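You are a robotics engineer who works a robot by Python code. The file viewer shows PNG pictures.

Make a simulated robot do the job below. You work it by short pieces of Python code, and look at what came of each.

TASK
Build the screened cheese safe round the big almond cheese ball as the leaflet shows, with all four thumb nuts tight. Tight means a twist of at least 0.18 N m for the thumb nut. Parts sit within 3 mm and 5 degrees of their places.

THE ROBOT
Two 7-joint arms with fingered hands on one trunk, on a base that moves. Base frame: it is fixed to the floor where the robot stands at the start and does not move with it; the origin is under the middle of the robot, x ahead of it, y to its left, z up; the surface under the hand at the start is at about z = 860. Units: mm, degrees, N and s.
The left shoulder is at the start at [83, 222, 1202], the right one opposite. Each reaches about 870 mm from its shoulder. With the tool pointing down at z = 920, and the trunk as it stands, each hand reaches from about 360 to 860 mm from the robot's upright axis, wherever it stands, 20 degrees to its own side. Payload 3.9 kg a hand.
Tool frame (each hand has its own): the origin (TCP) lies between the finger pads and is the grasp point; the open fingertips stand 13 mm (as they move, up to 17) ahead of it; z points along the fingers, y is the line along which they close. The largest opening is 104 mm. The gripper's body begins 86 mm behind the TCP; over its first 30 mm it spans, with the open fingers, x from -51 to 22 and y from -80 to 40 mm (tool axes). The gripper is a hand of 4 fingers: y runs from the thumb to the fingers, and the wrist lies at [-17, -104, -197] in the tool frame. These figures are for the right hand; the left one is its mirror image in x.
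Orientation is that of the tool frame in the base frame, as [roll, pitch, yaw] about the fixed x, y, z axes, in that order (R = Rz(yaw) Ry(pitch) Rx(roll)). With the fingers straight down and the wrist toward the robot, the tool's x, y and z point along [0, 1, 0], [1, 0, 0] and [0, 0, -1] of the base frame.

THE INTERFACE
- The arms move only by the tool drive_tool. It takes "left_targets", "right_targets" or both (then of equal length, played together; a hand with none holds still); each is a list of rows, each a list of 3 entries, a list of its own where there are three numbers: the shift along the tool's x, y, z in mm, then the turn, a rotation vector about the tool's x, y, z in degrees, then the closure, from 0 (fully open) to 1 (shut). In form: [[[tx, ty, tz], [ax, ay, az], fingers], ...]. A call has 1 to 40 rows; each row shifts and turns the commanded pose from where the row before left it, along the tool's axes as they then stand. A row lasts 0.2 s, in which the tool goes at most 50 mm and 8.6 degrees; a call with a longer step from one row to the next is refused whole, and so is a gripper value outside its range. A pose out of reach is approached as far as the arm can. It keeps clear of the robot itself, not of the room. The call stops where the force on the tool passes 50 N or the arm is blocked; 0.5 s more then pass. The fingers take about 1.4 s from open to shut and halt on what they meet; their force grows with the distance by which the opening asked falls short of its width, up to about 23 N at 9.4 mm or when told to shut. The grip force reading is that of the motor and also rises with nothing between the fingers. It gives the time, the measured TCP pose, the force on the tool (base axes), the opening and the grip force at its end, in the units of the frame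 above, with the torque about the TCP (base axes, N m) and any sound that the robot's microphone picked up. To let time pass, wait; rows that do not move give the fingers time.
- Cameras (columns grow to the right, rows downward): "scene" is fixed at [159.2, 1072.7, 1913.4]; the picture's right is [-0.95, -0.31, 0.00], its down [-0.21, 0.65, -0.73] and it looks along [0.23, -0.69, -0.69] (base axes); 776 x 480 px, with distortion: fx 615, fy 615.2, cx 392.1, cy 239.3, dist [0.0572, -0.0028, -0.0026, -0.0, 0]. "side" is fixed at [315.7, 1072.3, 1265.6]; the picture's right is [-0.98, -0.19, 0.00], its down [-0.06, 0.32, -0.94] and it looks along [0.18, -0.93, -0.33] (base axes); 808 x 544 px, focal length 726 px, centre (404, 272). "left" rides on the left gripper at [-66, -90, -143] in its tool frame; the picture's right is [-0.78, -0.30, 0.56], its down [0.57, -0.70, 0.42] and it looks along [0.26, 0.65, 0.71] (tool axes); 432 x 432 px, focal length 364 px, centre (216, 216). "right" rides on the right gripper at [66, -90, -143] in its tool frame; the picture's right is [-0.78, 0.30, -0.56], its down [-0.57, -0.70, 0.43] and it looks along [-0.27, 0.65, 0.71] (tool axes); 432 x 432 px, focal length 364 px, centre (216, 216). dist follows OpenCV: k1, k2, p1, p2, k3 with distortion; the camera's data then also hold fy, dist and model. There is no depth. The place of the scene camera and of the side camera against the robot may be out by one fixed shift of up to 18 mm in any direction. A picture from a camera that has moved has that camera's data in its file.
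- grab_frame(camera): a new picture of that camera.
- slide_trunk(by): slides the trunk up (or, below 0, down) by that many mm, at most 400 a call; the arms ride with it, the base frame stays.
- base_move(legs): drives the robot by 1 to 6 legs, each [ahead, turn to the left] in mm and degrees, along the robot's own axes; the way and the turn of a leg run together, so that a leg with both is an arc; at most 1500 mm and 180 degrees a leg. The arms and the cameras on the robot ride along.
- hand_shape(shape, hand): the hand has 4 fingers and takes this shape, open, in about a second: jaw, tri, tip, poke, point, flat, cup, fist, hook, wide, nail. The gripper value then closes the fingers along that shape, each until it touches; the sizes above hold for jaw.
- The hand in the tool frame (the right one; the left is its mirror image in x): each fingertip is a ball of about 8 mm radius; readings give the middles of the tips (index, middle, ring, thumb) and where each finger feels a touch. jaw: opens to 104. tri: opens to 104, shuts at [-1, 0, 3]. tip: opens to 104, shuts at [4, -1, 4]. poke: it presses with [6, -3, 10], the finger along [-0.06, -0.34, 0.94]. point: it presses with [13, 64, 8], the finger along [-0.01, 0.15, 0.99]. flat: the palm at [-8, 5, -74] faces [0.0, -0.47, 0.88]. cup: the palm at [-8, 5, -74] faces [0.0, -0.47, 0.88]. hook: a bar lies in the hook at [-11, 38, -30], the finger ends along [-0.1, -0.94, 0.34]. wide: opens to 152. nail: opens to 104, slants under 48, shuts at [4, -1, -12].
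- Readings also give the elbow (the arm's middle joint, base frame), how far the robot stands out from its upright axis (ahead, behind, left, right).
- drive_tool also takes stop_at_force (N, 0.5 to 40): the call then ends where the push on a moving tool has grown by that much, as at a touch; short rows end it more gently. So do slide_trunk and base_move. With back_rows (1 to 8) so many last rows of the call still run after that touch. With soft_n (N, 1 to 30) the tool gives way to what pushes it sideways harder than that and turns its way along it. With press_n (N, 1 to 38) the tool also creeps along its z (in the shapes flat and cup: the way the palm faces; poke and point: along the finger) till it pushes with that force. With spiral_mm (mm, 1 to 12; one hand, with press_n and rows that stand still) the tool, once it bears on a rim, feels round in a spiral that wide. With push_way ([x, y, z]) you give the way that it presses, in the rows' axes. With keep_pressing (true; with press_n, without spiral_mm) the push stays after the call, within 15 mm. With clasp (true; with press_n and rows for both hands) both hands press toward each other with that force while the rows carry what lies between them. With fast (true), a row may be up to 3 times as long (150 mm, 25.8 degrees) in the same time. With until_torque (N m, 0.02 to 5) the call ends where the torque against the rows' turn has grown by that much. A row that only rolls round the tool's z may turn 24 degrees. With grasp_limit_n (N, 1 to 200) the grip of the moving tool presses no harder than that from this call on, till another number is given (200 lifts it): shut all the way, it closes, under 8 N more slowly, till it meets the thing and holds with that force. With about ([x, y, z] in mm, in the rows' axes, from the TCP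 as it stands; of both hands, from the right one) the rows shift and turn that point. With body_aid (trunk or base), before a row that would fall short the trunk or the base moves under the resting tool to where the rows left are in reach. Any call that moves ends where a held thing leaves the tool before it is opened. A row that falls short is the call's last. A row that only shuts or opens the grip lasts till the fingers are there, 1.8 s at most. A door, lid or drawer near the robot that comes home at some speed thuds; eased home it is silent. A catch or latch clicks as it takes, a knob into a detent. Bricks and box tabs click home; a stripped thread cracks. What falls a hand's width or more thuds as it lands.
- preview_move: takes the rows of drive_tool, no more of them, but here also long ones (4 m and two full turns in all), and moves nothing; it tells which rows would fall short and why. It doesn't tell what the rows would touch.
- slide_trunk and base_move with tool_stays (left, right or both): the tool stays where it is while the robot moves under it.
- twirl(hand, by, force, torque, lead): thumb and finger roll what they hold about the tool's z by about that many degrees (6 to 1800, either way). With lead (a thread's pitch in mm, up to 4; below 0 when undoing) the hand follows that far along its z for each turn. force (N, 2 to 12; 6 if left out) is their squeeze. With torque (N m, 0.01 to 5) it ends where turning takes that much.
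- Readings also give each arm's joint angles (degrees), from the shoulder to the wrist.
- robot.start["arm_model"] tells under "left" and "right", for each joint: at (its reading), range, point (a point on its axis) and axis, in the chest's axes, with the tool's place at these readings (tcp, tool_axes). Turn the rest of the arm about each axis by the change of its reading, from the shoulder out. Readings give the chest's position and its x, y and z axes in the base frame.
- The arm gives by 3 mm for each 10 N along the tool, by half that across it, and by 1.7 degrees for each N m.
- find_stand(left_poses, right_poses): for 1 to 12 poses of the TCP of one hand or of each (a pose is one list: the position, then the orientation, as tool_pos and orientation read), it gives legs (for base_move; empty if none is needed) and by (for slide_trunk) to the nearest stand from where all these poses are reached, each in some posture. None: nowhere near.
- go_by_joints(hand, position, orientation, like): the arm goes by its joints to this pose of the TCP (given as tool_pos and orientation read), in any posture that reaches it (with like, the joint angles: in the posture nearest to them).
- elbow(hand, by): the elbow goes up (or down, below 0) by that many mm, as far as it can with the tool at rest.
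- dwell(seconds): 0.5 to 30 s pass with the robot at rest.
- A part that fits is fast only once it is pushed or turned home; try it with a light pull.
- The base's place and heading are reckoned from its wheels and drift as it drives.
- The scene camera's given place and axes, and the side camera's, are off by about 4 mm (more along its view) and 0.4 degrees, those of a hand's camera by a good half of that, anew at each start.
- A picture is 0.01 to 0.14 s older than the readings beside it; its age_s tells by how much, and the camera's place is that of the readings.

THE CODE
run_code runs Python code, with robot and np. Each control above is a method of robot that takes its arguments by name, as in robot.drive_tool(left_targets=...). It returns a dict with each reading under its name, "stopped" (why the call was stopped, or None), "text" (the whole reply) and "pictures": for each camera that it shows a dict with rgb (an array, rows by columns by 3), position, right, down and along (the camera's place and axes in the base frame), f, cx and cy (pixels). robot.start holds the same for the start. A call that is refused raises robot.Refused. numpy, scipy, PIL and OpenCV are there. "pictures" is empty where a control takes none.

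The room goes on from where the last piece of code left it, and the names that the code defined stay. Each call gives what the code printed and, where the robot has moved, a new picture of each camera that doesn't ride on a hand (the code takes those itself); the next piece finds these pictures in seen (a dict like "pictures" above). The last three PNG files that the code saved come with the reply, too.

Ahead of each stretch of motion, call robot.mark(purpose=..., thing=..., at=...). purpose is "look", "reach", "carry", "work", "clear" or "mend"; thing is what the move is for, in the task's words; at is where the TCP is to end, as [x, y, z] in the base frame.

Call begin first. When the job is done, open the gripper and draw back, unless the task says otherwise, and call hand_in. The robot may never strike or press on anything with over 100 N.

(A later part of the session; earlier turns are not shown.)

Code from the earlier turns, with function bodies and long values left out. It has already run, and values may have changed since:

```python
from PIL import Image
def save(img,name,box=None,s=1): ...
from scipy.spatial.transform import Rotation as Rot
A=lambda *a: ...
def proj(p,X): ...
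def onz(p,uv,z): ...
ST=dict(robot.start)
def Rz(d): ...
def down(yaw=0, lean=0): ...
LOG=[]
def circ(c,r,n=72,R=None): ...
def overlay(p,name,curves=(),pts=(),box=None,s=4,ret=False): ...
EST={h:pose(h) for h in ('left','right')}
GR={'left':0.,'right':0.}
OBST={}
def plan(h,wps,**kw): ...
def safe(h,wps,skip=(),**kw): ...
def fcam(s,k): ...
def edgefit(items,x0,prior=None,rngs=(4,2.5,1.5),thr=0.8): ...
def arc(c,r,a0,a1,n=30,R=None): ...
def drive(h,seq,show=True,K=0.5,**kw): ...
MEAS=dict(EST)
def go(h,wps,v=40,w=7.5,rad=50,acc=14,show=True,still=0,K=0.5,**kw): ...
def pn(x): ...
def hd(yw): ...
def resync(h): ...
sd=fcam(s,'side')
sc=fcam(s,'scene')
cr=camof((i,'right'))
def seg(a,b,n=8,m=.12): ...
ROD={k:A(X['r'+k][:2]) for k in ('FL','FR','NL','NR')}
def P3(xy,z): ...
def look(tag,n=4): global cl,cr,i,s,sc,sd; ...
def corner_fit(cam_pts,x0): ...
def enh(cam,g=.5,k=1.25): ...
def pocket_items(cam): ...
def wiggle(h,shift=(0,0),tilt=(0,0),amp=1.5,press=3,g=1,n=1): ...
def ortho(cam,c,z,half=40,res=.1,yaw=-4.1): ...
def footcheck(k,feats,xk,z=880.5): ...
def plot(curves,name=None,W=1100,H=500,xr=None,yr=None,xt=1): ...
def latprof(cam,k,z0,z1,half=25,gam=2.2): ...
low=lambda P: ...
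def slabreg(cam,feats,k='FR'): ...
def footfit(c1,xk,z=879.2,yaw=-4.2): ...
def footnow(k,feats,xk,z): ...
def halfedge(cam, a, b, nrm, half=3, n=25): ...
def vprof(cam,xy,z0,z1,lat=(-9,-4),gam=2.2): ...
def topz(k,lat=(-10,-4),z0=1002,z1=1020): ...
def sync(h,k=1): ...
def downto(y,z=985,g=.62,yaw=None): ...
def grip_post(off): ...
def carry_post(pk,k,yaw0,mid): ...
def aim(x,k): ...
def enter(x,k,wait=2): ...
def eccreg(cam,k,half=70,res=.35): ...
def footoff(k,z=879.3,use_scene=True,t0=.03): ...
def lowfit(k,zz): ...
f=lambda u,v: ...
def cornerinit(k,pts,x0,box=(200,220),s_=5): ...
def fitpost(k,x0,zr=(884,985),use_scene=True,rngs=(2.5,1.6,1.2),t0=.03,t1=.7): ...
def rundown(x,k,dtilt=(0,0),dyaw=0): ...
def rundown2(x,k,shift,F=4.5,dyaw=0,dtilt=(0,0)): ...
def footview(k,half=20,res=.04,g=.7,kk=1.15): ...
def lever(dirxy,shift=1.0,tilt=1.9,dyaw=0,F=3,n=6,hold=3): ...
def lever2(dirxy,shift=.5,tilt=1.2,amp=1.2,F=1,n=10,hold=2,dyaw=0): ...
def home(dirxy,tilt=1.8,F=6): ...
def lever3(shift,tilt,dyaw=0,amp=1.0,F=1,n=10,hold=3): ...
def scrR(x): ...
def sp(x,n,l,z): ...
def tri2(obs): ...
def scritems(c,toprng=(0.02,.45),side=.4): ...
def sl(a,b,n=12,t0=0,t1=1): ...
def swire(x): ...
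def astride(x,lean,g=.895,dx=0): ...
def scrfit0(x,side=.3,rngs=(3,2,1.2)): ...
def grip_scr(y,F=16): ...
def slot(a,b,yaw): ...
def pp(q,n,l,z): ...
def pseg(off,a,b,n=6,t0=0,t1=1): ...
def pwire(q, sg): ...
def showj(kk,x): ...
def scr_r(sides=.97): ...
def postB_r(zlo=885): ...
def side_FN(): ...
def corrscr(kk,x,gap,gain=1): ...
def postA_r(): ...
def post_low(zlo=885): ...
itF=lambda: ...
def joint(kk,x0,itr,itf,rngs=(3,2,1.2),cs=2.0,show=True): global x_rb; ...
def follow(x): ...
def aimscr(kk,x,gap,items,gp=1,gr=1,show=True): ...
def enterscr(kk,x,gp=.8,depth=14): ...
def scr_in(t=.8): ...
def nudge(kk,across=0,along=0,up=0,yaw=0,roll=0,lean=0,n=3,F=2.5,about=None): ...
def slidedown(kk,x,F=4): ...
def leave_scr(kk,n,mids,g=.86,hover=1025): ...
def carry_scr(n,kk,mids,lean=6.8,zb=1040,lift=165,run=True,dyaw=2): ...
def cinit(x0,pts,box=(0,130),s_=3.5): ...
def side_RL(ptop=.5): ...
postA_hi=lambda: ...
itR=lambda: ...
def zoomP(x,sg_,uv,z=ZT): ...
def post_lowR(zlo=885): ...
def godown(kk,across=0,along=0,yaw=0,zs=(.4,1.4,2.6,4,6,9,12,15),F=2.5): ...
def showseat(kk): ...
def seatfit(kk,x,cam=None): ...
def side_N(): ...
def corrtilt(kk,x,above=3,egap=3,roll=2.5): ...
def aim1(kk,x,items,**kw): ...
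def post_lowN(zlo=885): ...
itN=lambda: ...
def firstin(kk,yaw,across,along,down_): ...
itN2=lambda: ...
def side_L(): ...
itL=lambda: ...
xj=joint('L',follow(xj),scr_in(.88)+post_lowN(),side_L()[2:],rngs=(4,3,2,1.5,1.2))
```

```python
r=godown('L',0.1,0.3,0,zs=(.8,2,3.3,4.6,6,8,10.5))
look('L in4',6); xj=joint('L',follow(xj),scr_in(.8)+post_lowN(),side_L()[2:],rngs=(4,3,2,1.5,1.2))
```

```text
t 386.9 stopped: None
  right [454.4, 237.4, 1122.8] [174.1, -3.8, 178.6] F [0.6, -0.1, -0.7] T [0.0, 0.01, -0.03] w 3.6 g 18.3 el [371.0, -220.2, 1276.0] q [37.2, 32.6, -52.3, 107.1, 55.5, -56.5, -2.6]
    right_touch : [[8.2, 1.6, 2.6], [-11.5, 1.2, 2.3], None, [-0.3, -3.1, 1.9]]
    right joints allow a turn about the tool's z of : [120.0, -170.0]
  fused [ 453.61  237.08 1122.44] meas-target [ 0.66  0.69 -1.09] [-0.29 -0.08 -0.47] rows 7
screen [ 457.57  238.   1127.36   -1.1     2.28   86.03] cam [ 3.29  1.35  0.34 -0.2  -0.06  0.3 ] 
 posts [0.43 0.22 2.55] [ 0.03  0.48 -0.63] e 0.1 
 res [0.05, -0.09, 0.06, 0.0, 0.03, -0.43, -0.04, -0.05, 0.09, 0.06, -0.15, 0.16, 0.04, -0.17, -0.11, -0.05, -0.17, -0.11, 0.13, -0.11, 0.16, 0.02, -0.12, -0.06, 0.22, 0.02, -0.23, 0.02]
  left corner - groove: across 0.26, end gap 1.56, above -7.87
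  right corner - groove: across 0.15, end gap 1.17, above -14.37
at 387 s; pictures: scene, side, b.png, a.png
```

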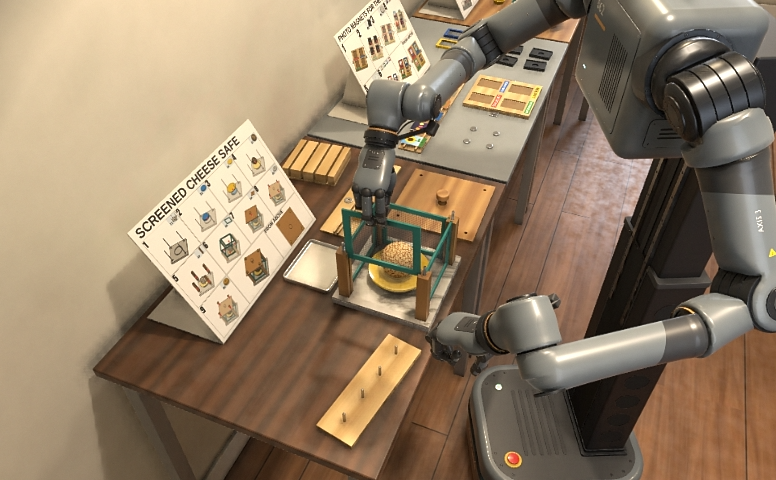

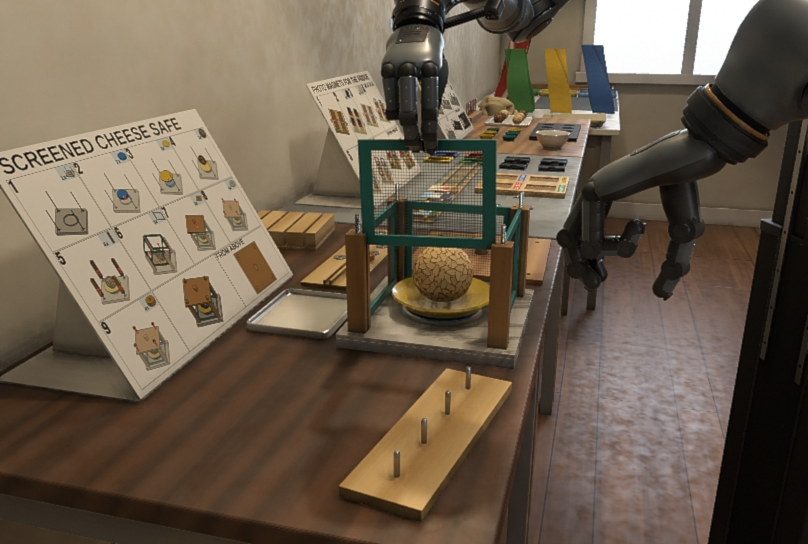

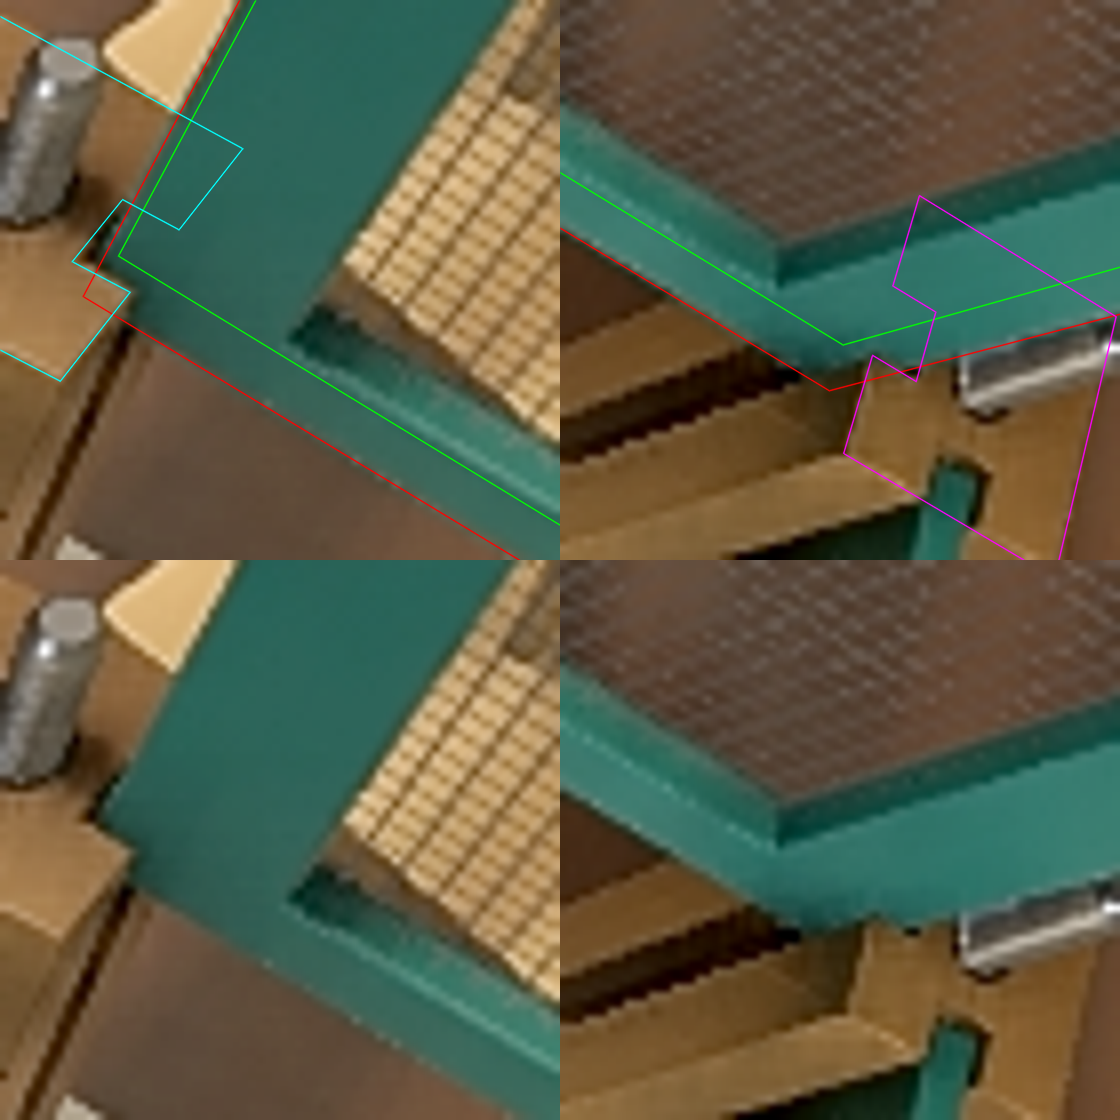

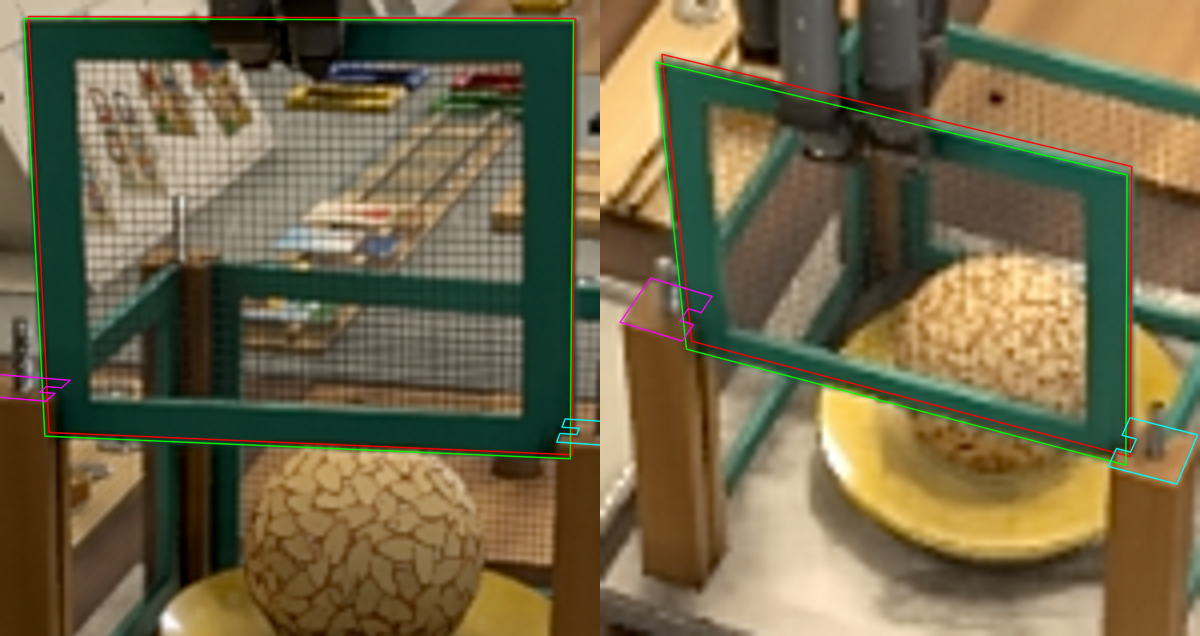

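```python
r=slidedown('L',xj); showseat('L')
```

```text
shift [-5.1  2.6 -0. ] H 119.85539100110645
t 393.3 stopped: stopped in row 29 (right hand): the force on the tool changed by as much as was asked; the commanded pose now lies on the row's line, as far along as the tool got
  right [449.0, 241.1, 1003.5] [175.4, -1.5, 178.9] F [0.7, 0.5, 2.8] T [-0.04, 0.02, 0.01] w 2.9 g 18.5 el [343.7, -207.9, 1246.1] q [32.6, 26.5, -60.0, 92.6, 49.0, -44.6, -9.4]
    right_touch : [[7.9, 1.5, 2.9], [-10.7, 0.5, 1.3], None, [-0.5, -3.2, 2.7]]
    right joints allow a turn about the tool's z of : [80.0, -100.0]
    stopped in row 29 (right hand) : the force on the tool changed by as much as was asked; the commanded pose now lies on the row's line, as far along as the tool got
  fused [ 448.15  241.29 1003.72] meas-target [0.35 2.29 7.04] [-0.26 -0.09 -0.07] rows 30
above seat 1.1307979732860076
at 393 s; pictures: scene, side, a.png, b.png
```

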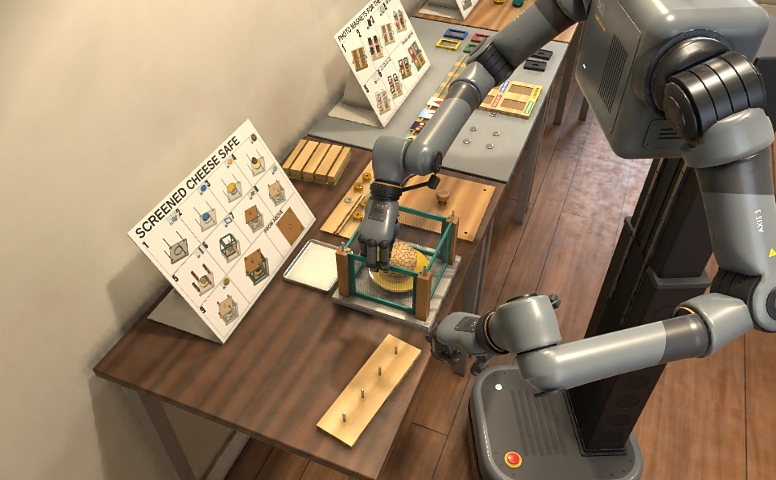

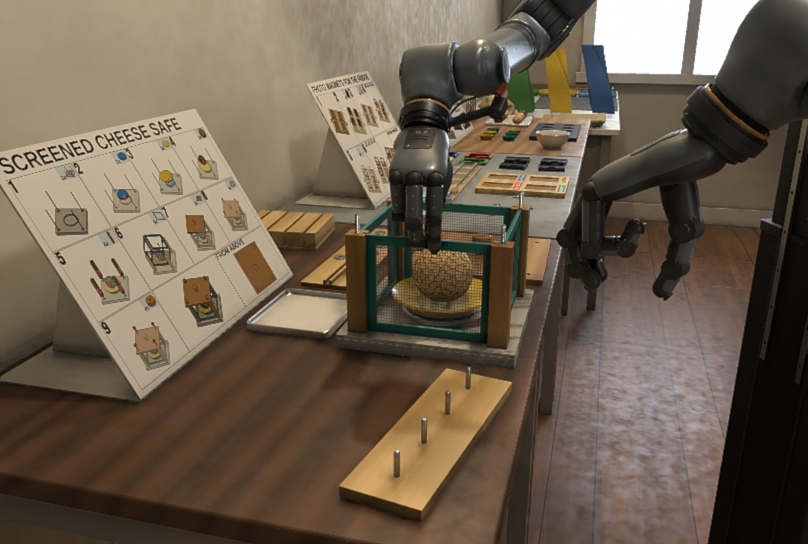

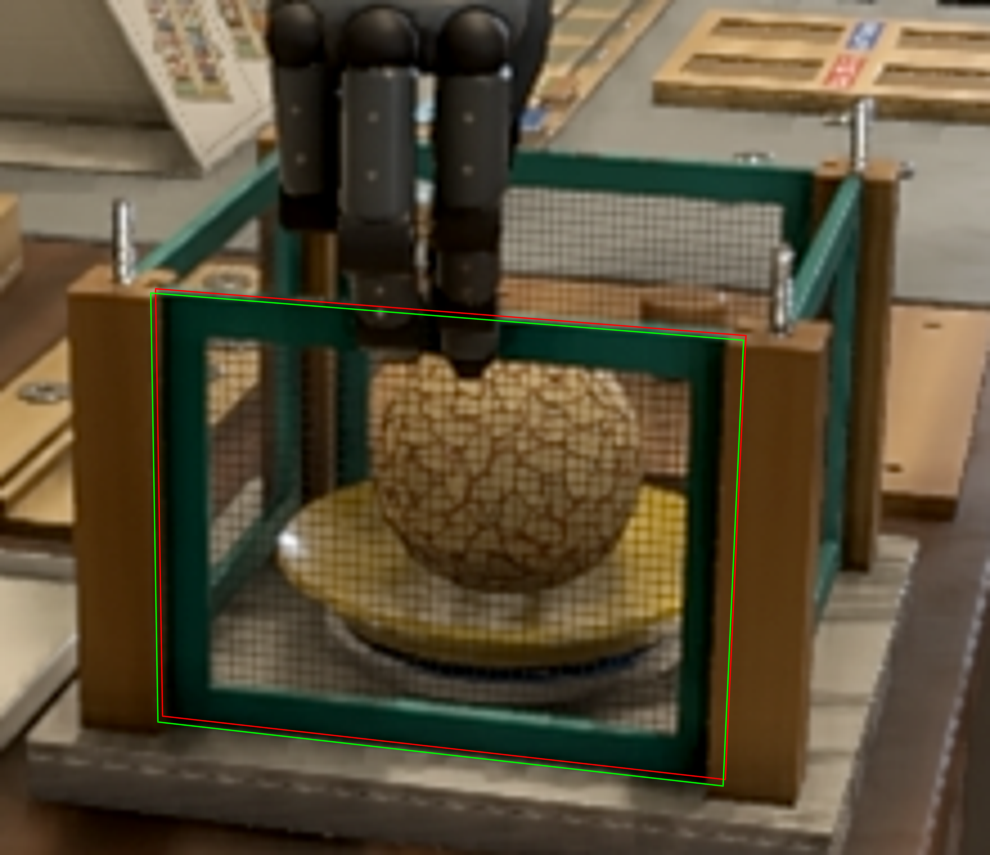

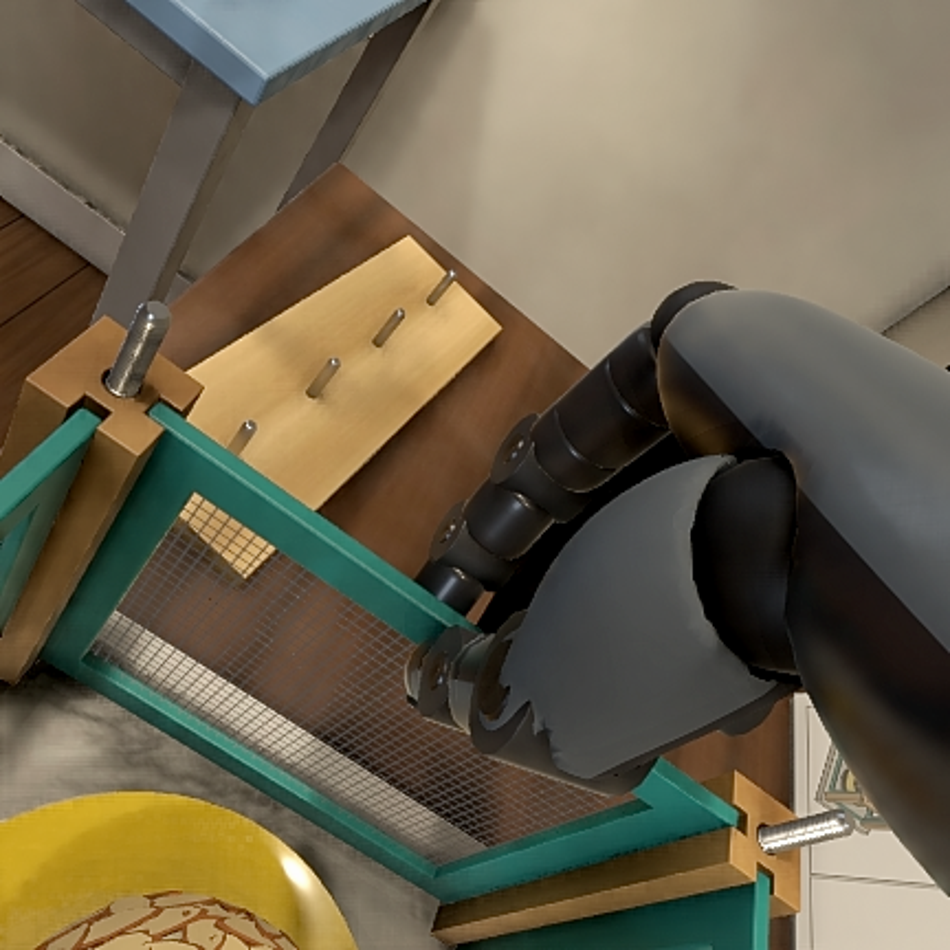

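```python
p0,R0=EST['right']
robot.mark(purpose='clear',thing='screen',at=(p0+A([0,0,70])).round().tolist())
OBST['scrL']=(P3(ROD['NL'],1000),P3(ROD['FL'],1000),8)
pr=p0+A([0,0,.8]); 
KN=A([419.4,-143.8]); Rk=down(42,0)
wps=[(pr+A([0,0,70]),down(86,3),.86),(A([432,40,1085]),down(60,0),.62),(P3(KN,1010),Rk,.5),(P3(KN,935),Rk,.5)]
GR['right']=.86; EST['right']=(pr,R0); ok=safe('right',wps,v=42,acc=12,rad=45,skip=('scrL',)); GR['right']=1; EST['right']=(p0,R0)
if ok:
    r=drive('right',[(pr,R0,.92),(pr,R0,.86)],K=0,show=False)
    robot.mark(purpose='reach',thing='lid',at=P3(KN,895).round().tolist())
    r=go('right',wps,still=1,K=0.5,v=42,acc=12,rad=45); look('hover lid',8)
    save(cr['rgb'],'b.png',None,2.4)
```

```text
check ({'upper': (286, 'rodNR'), 'fore': (144, 'rodFR'), 'hand': (84, 'rodFL'), 'cam': (115, 'rodNR')}, np.float64(0.1), array([-28.,  55., -30., 116.,  10., -26.,  28.])) every row is in reach
t 398.6 stopped: None
  right [419.9, -143.9, 932.7] [179.8, -0.1, 131.9] F [0.1, -0.4, -0.3] T [-0.03, -0.03, 0.02] w 50.8 g 0.1 el [123.0, -424.4, 1295.3] q [-29.2, 53.7, -29.2, 115.3, 10.7, -25.8, 26.0]
    right joints allow a turn about the tool's z of : [70.0, -30.0]
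  fused [ 419.17 -144.    931.95] meas-target [-0.23 -0.2  -3.05] [ 0.27  0.03 -0.13] rows 18
at 399 s; pictures: scene, side, b.png
```

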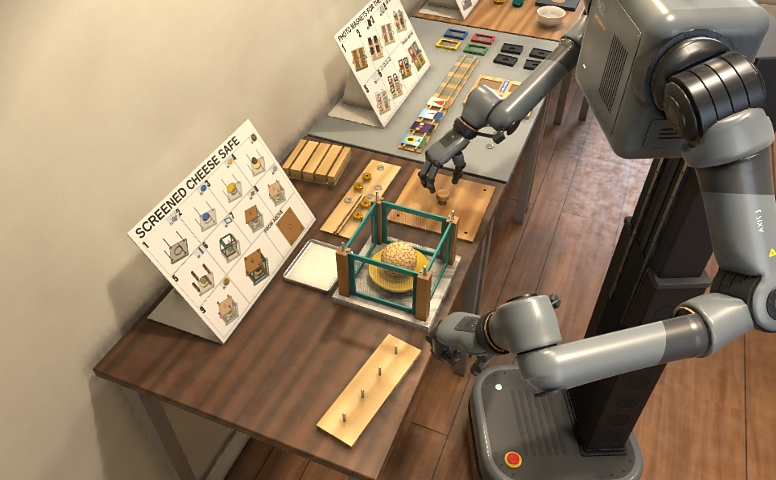

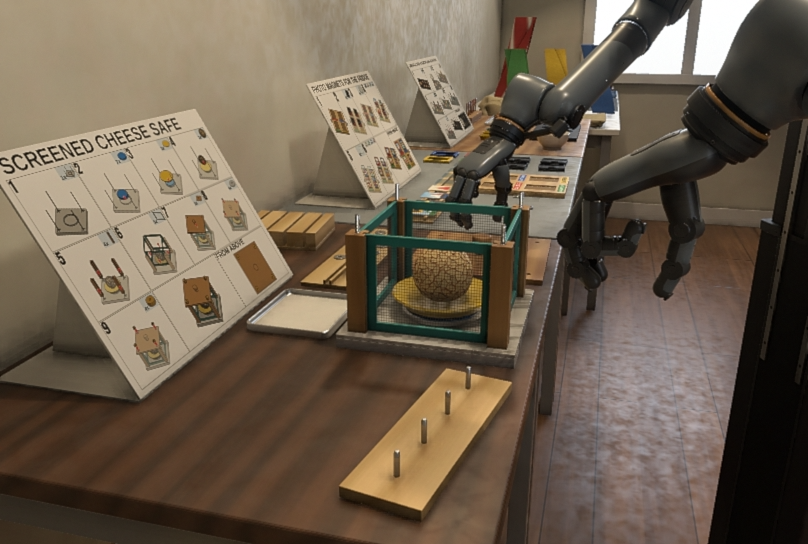

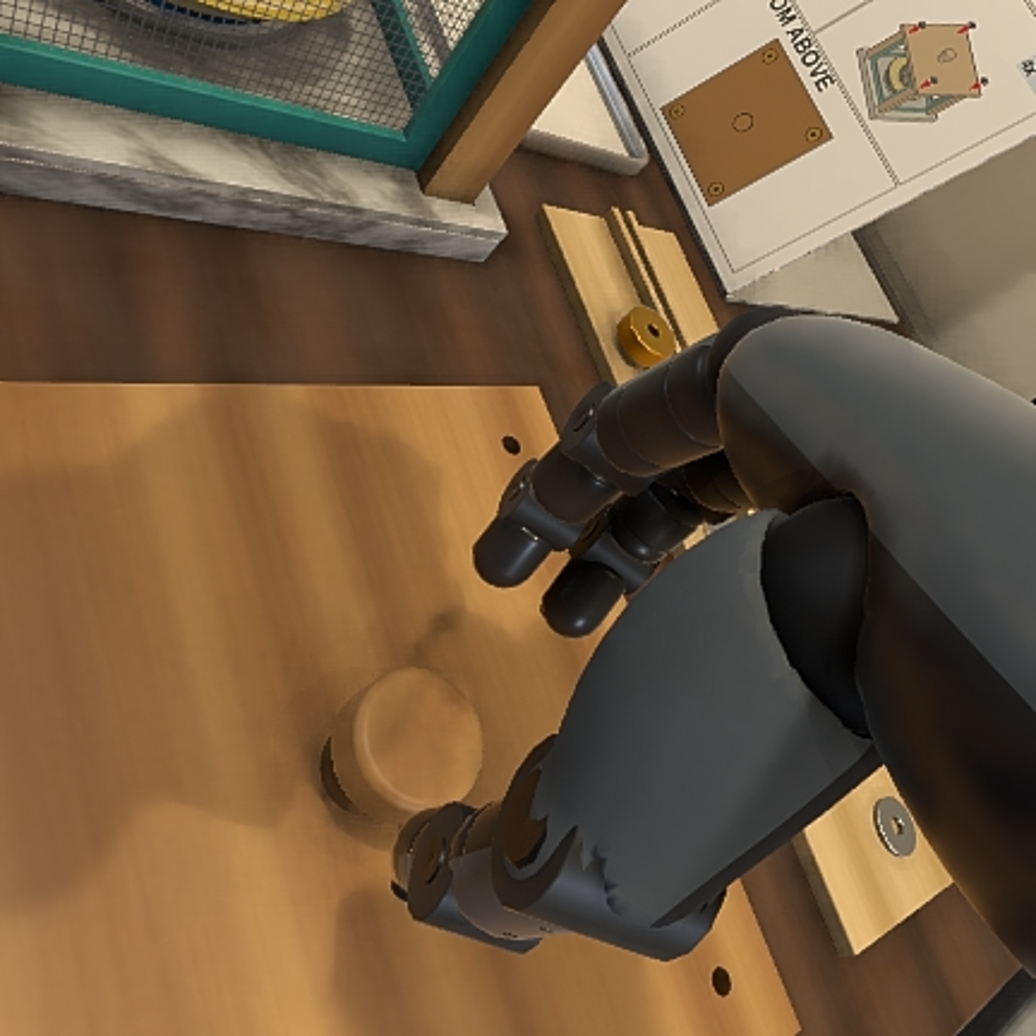

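```python
h1=onz(cr,A([511,444])/2.4,870.8); h2=onz(cr,A([721.5,982])/2.4,870.8); c1=onz(cr,A([539,386])/2.4,870.8)
print(h1,h2,np.linalg.norm(h1-h2),c1)
L0=A([419.4,-144.5,-3.1])
def lidpt(x,u,v,z): return P3(x[:2],z)+np.multiply.outer(u,hd(x[2]))+np.multiply.outer(v,hd(x[2]+90))
kc=[circ(KN,14,902),circ(KN,14,890),circ(KN,9,880),circ(KN,11,871)] if False else []
im1=overlay(enh(cr,.8,1.1),'',[],box=(115,260,225,370),s=6,ret=True)
im2=overlay(sc,'',[],box=(425,175,462,212),s=660/37,ret=True)
im3=overlay(sd,'',[],box=(462,222,502,262),s=660/40,ret=True)
Image.fromarray(np.hstack([im1,im2[:660,:660],im3[:660,:660]])).save('a.png')
```

```text
[511.4 -58.6 870.8] [ 501.4 -237.4  870.8] 179.09610306734152 [537.2 -36.2 870.8]
at 399 s; pictures: a.png
```

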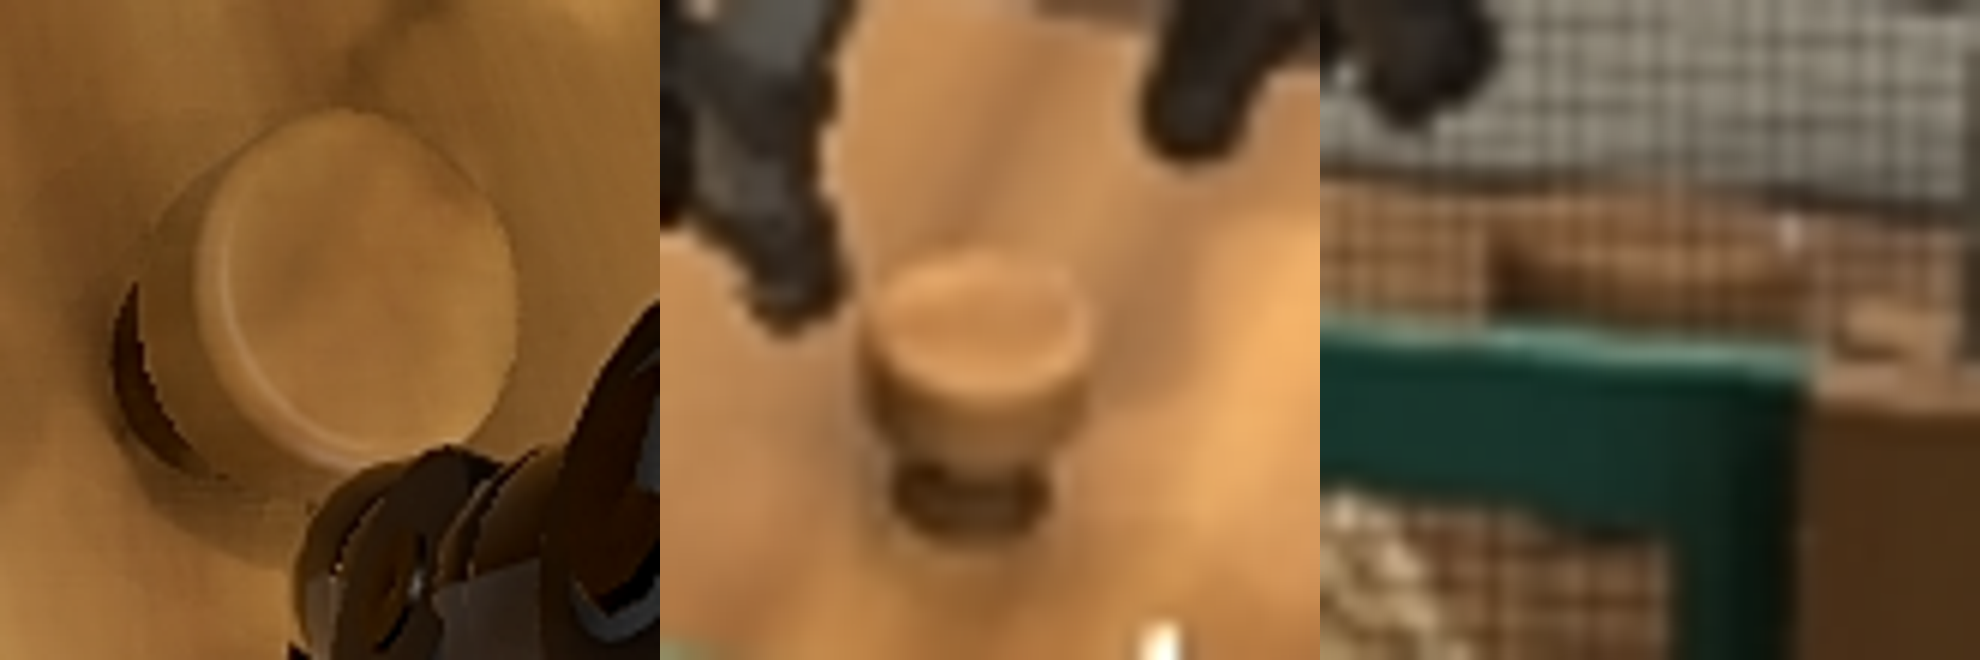

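```python
def lidc(x,u,v,z): return P3(x[:2],z)+u*hd(x[2])+v*hd(x[2]+90)
# x: cx,cy,yaw,z,half,r_hole
it=[(cr,lambda x:circ(lidc(x,90,90,x[3]),x[5],24)),(cr,lambda x:circ(lidc(x,90,-90,x[3]),x[5],24)),
    (cr,lambda x:seg(lidc(x,-60,x[4],x[3]),lidc(x,x[4],x[4],x[3]),30,.04)),(cr,lambda x:seg(lidc(x,x[4],-50,x[3]),lidc(x,x[4],-100,x[3]),10,.05)),(cr,lambda x:seg(lidc(x,x[4],x[4],x[3]),lidc(x,x[4],98,x[3]),6,.1))]
xl,e=edgefit(it,[416.5,-143,-3.2,870.8,114.5,3.5],rngs=(4,2.5,1.5)); print(xl.round(2),e,edgefit.sd.round(2))
# knob top
itk=[(cr,lambda y:arc(P3(xl[:2],y[0]),y[1],-30,120,30))]
yk,e=edgefit(itk,[901,14],rngs=(4,2.5,1.5)); print(yk,e)
im1=overlay(enh(cr,.8,1.1),'',[circ(P3(xl[:2],z),r_) for z,r_ in ((yk[0],yk[1]),(yk[0]-12,yk[1]),(xl[3],10))],box=(115,260,225,370),s=6,ret=True)
s0=[k for k,l in enumerate(LOG) if 'side' in l][3]; c0=fcam(LOG[s0],'side')
u=proj(c0,P3(KN,886)); 
im2=overlay(enh(c0,.7,1.1),'',[seg(P3(KN,z)-hd(0)*20,P3(KN,z)+hd(0)*20,2,0) for z in (902,895,890,885,880,871)],box=(u[0]-20,u[1]-20,u[0]+20,u[1]+20),s=660/40,ret=True)
im3=overlay(cr,'',[circ(lidc(xl,90,-90,xl[3]),xl[5])],box=(285,394,315,424),s=22,ret=True)
Image.fromarray(np.hstack([im1,im2[:660,:660],im3[:660,:660]])).save('a.png')
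print(MEAS['right'][0], Rk.inv().apply(P3(xl[:2],900)-MEAS['right'][0]), ST['right_fingertips'])
```

```text
[ 418.2 -143.5   -3.1  869.2  114.     3.7] 0.10253856255854471 [0.2 0.1 0.1 0.2 0.2 0.1]
[899.9  16.1] 0.13193846545433457
[ 419.2 -144.   932. ] [ 1.  -0.4 32. ] [[9.6, 32.9, 4.5], [-11.5, 33.7, 4.2], [-30.4, -7.3, -53.8], [0.2, -35.4, 2.3]]
at 399 s; pictures: a.png
```

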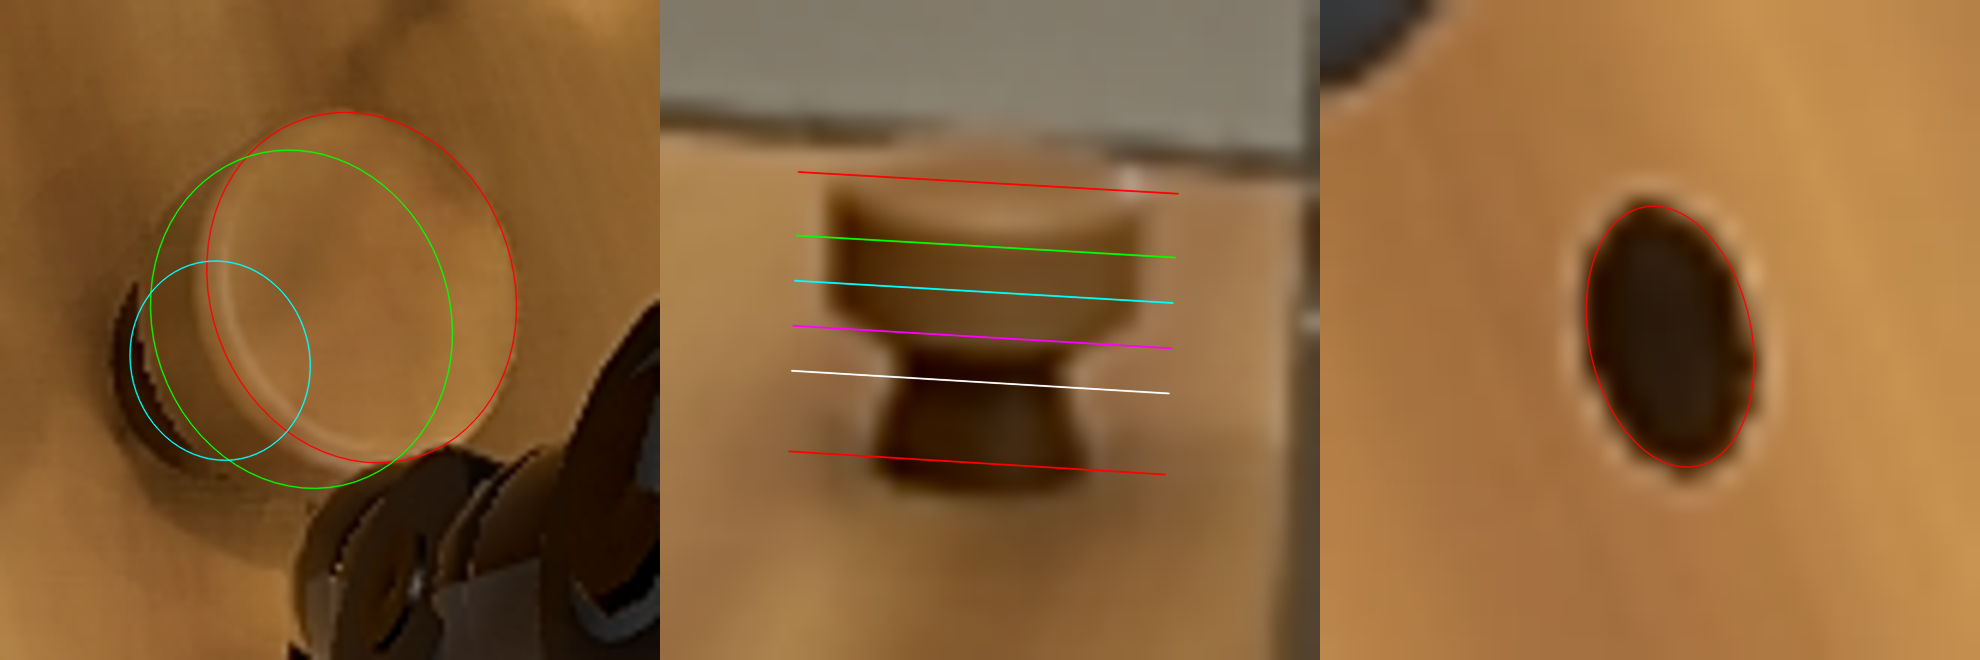

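```python
resync('right') if False else None
pk=P3(xl[:2],896.0)-Rk.apply([-0.8,1.0,0])
r=go('right',[(pk,Rk,.5)],v=14,acc=6,still=1,K=0.5)
look('at knob',4); 
xl2,e=edgefit([(cr,f) for _,f in [it[0],it[2],it[4]]],xl,prior=lambda x:A([(x[2]-xl[2])/.2,(x[4]-114)/.1,(x[5]-3.7)/.1,(x[3]-xl[3])/1]),rngs=(4,2.5,1.5)); print(xl2.round(2),e,'knob in tool',MEAS['right'][1].inv().apply(P3(xl2[:2],xl2[3]+23)-MEAS['right'][0]))
save(cr['rgb'],'b.png',None,2)
```

```text
t 400.1 stopped: None
  right [417.1, -144.6, 897.7] [179.8, -0.2, 131.9] F [0.9, -0.4, 0.5] T [0.01, -0.05, 0.0] w 50.8 g 0.0 el [120.3, -411.0, 1282.5] q [-27.3, 49.2, -31.4, 108.2, 9.1, -22.4, 24.2]
    right joints allow a turn about the tool's z of : [50.0, -30.0]
  fused [ 416.41 -144.51  896.89] meas-target [-0.52 -0.93  0.89] [ 0.31  0.04 -0.09] rows 7
[ 419.9 -143.    -3.   869.3  114.     3.7] 0.12921071926114247 knob in tool [-1.3  3.6  4.6]
at 400 s; pictures: scene, side, b.png
```

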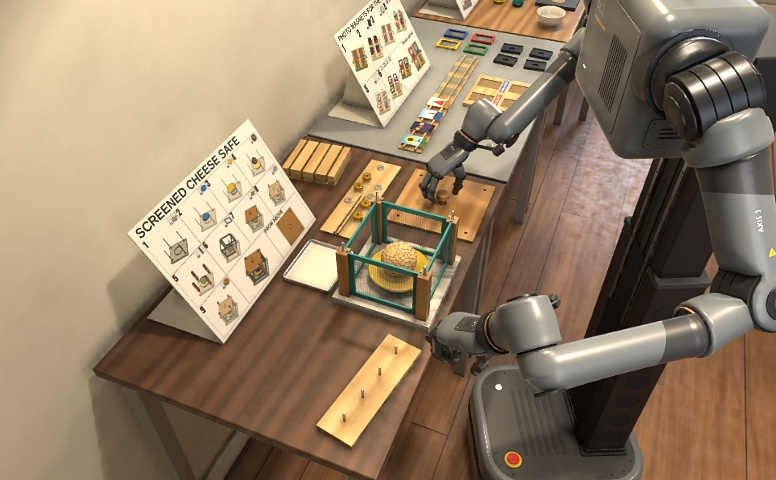

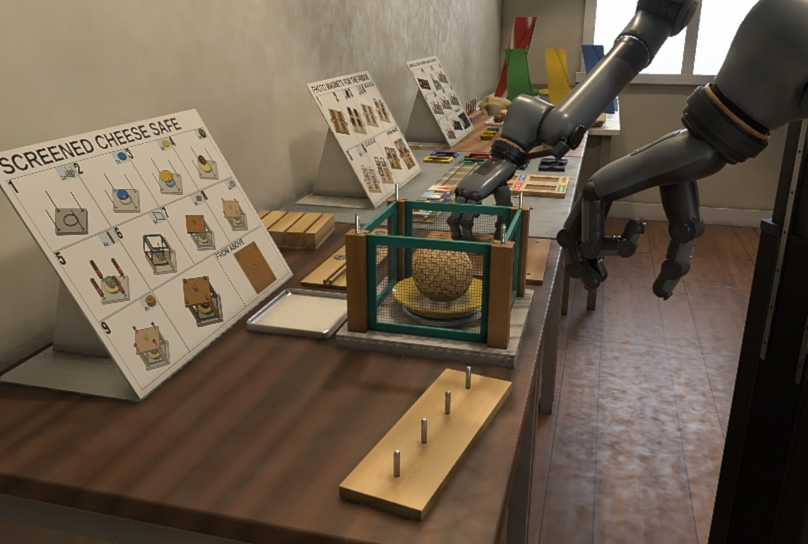

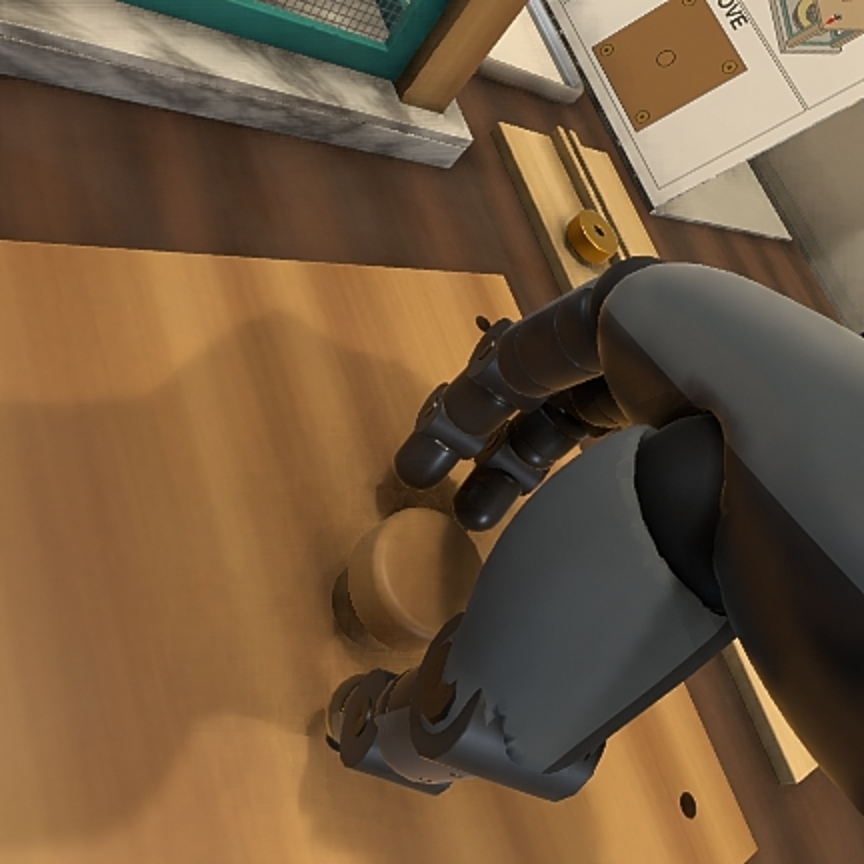

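```python
xl2,e=edgefit([(cr,f) for _,f in [it[1],it[2],it[4]]]+[(cr,lambda x:seg(lidc(x,x[4],-80,x[3]),lidc(x,x[4],-110,x[3]),8,.05))],xl2,prior=lambda x:A([(x[2]-xl[2])/.2,(x[4]-114)/.1,(x[5]-3.7)/.1,(x[3]-xl[3])/1]),rngs=(4,2.5,1.5)); kt=MEAS['right'][1].inv().apply(P3(xl2[:2],xl2[3]+23)-MEAS['right'][0]); print(xl2.round(2),e,'knob in tool',kt)
p0,R0=EST['right']; d=R0.apply(np.clip(kt-A([-.8,1.0,4.0]),-2.5,2.5)); p1=p0+d
r=drive('right',[(p0+d*.6,R0,.55),(p1,R0,.6),(p1,R0,.64),(p1,R0,1),(p1,R0,1)],K=0,grasp_limit_n=23)
robot.mark(purpose='carry',thing='lid',at=[445.7,150.1,1045])
if ST['right_gripper_width']>20:
    r=drive('right',[(p1+A([0,0,z]),R0,1) for z in (2,5,10,16,21,21,21)],K=0)
look('lid lifted',6); save(cr['rgb'],'b.png',None,2)
```

```text
[ 418.9 -143.4   -3.1  869.9  114.     3.7] 0.08276438469213568 knob in tool [-0.9  2.6  4. ]
t 402.0 stopped: None
  right [418.6, -143.1, 896.4] [179.7, -0.1, 131.9] F [-1.3, -0.8, 0.1] T [0.01, 0.04, 0.0] w 26.4 g 23.8 el [119.0, -408.8, 1280.0] q [-27.1, 49.1, -31.4, 108.2, 9.0, -22.5, 24.2]
    left_mean force : [0.21, -0.02, -0.06]
    right_mean force : [-0.94, -0.49, 0.18]
    right_touch : [[5.8, 16.5, 3.8], [-9.7, 16.9, 3.5], None, [-0.4, -14.4, 2.5]]
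    right joints allow a turn about the tool's z of : [50.0, -30.0]
  fused [ 417.23 -143.43  895.98] meas-target [-0.71 -0.4  -0.43] [ 0.12 -0.1  -0.02] rows 5
t 403.5 stopped: None
  right [417.0, -142.9, 918.3] [179.8, -0.2, 131.9] F [0.0, 0.5, -3.6] T [-0.01, 0.0, -0.02] w 25.8 g 23.0 el [121.0, -417.3, 1288.2] q [-28.6, 51.5, -30.1, 112.7, 9.7, -24.7, 25.2]
    left_mean force : [0.16, -0.02, 0.21]
    right_mean force : [0.35, 0.35, -3.27]
    right_touch : [[5.5, 17.0, 4.0], [-10.6, 17.8, 4.3], None, [-0.8, -14.5, 3.0]]
    right joints allow a turn about the tool's z of : [60.0, -30.0]
  fused [ 416.4  -142.64  918.05] meas-target [-1.53  0.4   0.64] [ 0.18  0.02 -0.01] rows 7
at 404 s; pictures: scene, side, b.png
```

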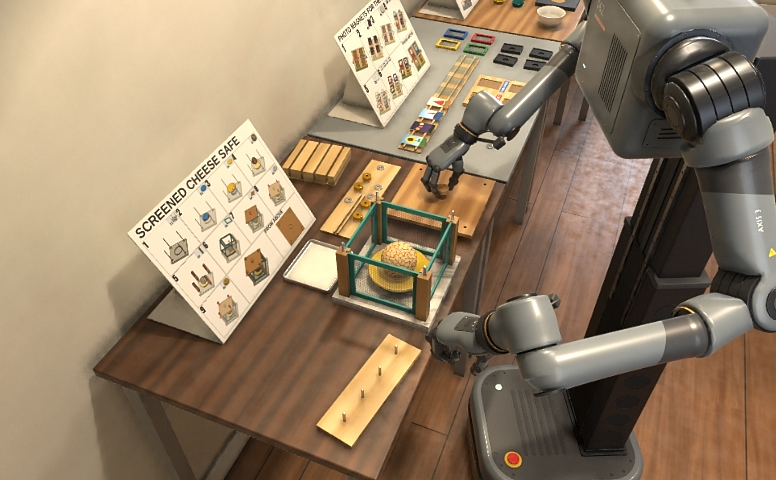

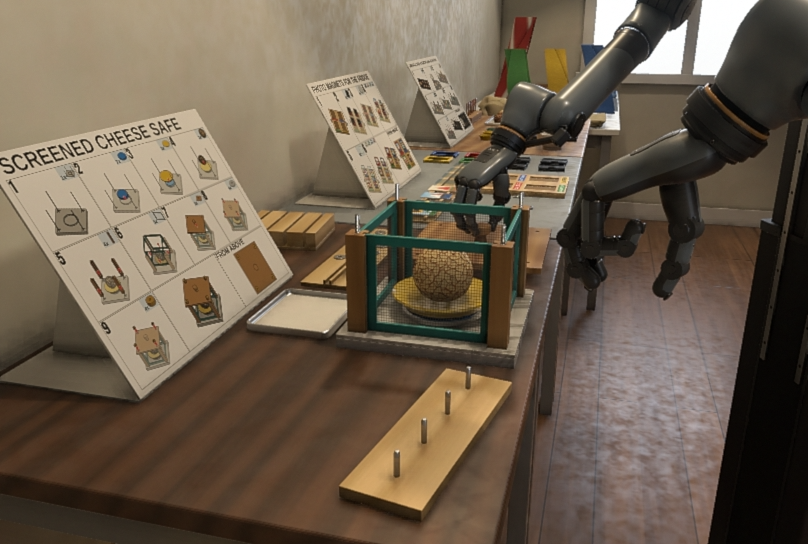

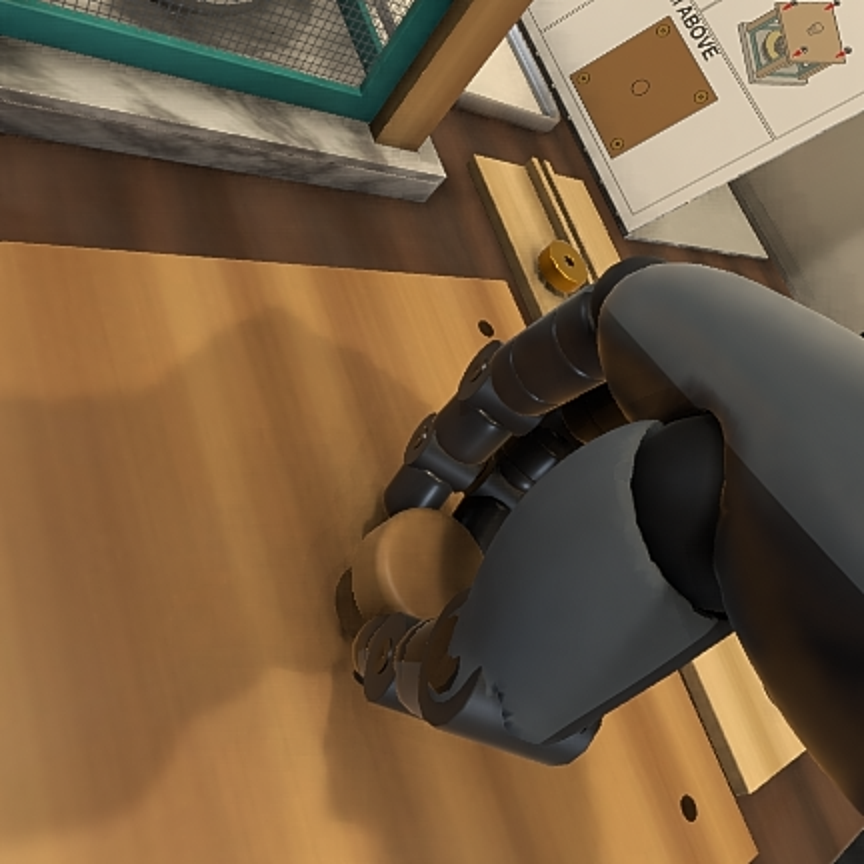

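```python
LH=114.0; LT=8.0
def lR(x): return Rot.from_rotvec(np.radians([x[3],x[4],0]))*Rz(x[5])
def lp(x,u,v,w=0): return A(x[:3])+lR(x).apply([u,v,w])
def lseg(x,a,b,n=20,m=.05): return seg(lp(x,*a),lp(x,*b),n,m)
def lid_r(x_of=lambda x:x):
    return [(cr,lambda x:circ(lp(x,90,90),3.7,20,lR(x))),(cr,lambda x:circ(lp(x,90,-90),3.7,20,lR(x))),(cr,lambda x:lseg(x,(-50,LH),(LH,LH),30,.03)),(cr,lambda x:lseg(x,(LH,LH),(LH,88),6,.1)),(cr,lambda x:lseg(x,(LH,-72),(LH,-104),8,.05))]
def lwire(x): return [A([lp(x,a*LH,b*LH,w) for a,b in ((1,1),(-1,1),(-1,-1),(1,-1))]) for w in (0,-LT)]+[circ(lp(x,a*90,b*90),3.7,20,lR(x)) for a,b in ((1,1),(-1,1),(-1,-1),(1,-1))]
x0=np.r_[xl2[0]-1,xl2[1],xl2[3]+21,0,0,-3.3]
xL,e=edgefit(lid_r(),x0,prior=lambda x:A([x[3]/2,x[4]/2]),rngs=(5,3,2,1.5)); print(xL.round(2),e,edgefit.sd.round(2))
pm,Rm=MEAS['right']; LID_T=Rm.inv().apply(xL[:3]-pm); LID_R=Rm.inv()*lR(xL); print(LID_T)
rods=A([ROD[k] for k in ('FL','NL','NR','FR')]); rc=rods.mean(0); ry=np.degrees(np.mean([np.arctan2(*(rods[0]-rods[1])[::-1]),np.arctan2(*(rods[3]-rods[2])[::-1]),np.arctan2(*(rods[0]-rods[3])[::-1])-np.pi/2,np.arctan2(*(rods[1]-rods[2])[::-1])-np.pi/2])); print(rc,ry)
Rt=Rz(ry-xL[5])*EST['right'][1]; pt=P3(rc,1031.8+14+LT)-Rt.apply(LID_T)+A([-2,0,0])
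p0,R0=EST['right']
wps=[(A([p0[0]+3,p0[1]+15,pt[2]+22]),R0,1),(pt+A([0,0,22]),Rt,1),(pt,Rt,1)]
kw=dict(v=34,acc=7,rad=55)
seq=plan('right',wps,**kw); print([(q[0].round().tolist()) for q in seq])
if safe('right',wps,**kw):
    r=go('right',wps,still=2,K=0,**kw); look('lid hover',8); save(cr['rgb'],'b.png',None,2)
```

```text
[ 420.1 -141.9  890.2   -0.2    0.1   -3.6] 0.07492738866418004 [0.2 0.6 0.3 0.2 0.2 0.2]
[-2.1  3.2 27.9]
[445.7 150.1] -4.088849069351776
[[418.0, -143.0, 922.0], [418.0, -142.0, 934.0], [418.0, -140.0, 952.0], [419.0, -138.0, 977.0], [419.0, -136.0, 1008.0], [420.0, -133.0, 1041.0], [421.0, -128.0, 1071.0], [422.0, -114.0, 1091.0], [423.0, -91.0, 1102.0], [426.0, -60.0, 1104.0], [428.0, -27.0, 1104.0], [430.0, 6.0, 1104.0], [432.0, 38.0, 1104.0], [435.0, 71.0, 1104.0], [437.0, 101.0, 1104.0], [438.0, 126.0, 1104.0], [440.0, 145.0, 1103.0], [440.0, 149.0, 1094.0], [440.0, 149.0, 1085.0], [440.0, 149.0, 1082.0]]
check ({'upper': (328, 'other_upper'), 'fore': (196, 'rodNR'), 'hand': (143, 'rodNR'), 'cam': (177, 'rodNR')}, np.float64(0.2), array([ 19.,  33., -57., 119.,   6., -73.,  49.])) every row is in reach
t 408.2 stopped: None
  right [439.7, 151.0, 1080.8] [-179.8, 0.0, 131.7] F [0.3, 0.1, -3.5] T [0.03, 0.0, -0.03] w 25.6 g 23.0 el [304.1, -274.2, 1240.4] q [21.3, 35.6, -59.5, 119.4, 7.2, -72.3, 52.7]
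    left_mean force : [-0.05, 0.08, 0.14]
    right_mean force : [0.08, -0.14, -3.57]
    right_touch : [[6.2, 17.5, 4.4], [-8.4, 17.6, 4.5], None, [0.0, -14.3, 2.9]]
    right joints allow a turn about the tool's z of : [70.0, -240.0]
  fused [ 439.44  151.19 1080.08] meas-target [-0.51  1.72 -1.62] [-0.26  0.14  0.23] rows 22
at 408 s; pictures: scene, side, b.png
```

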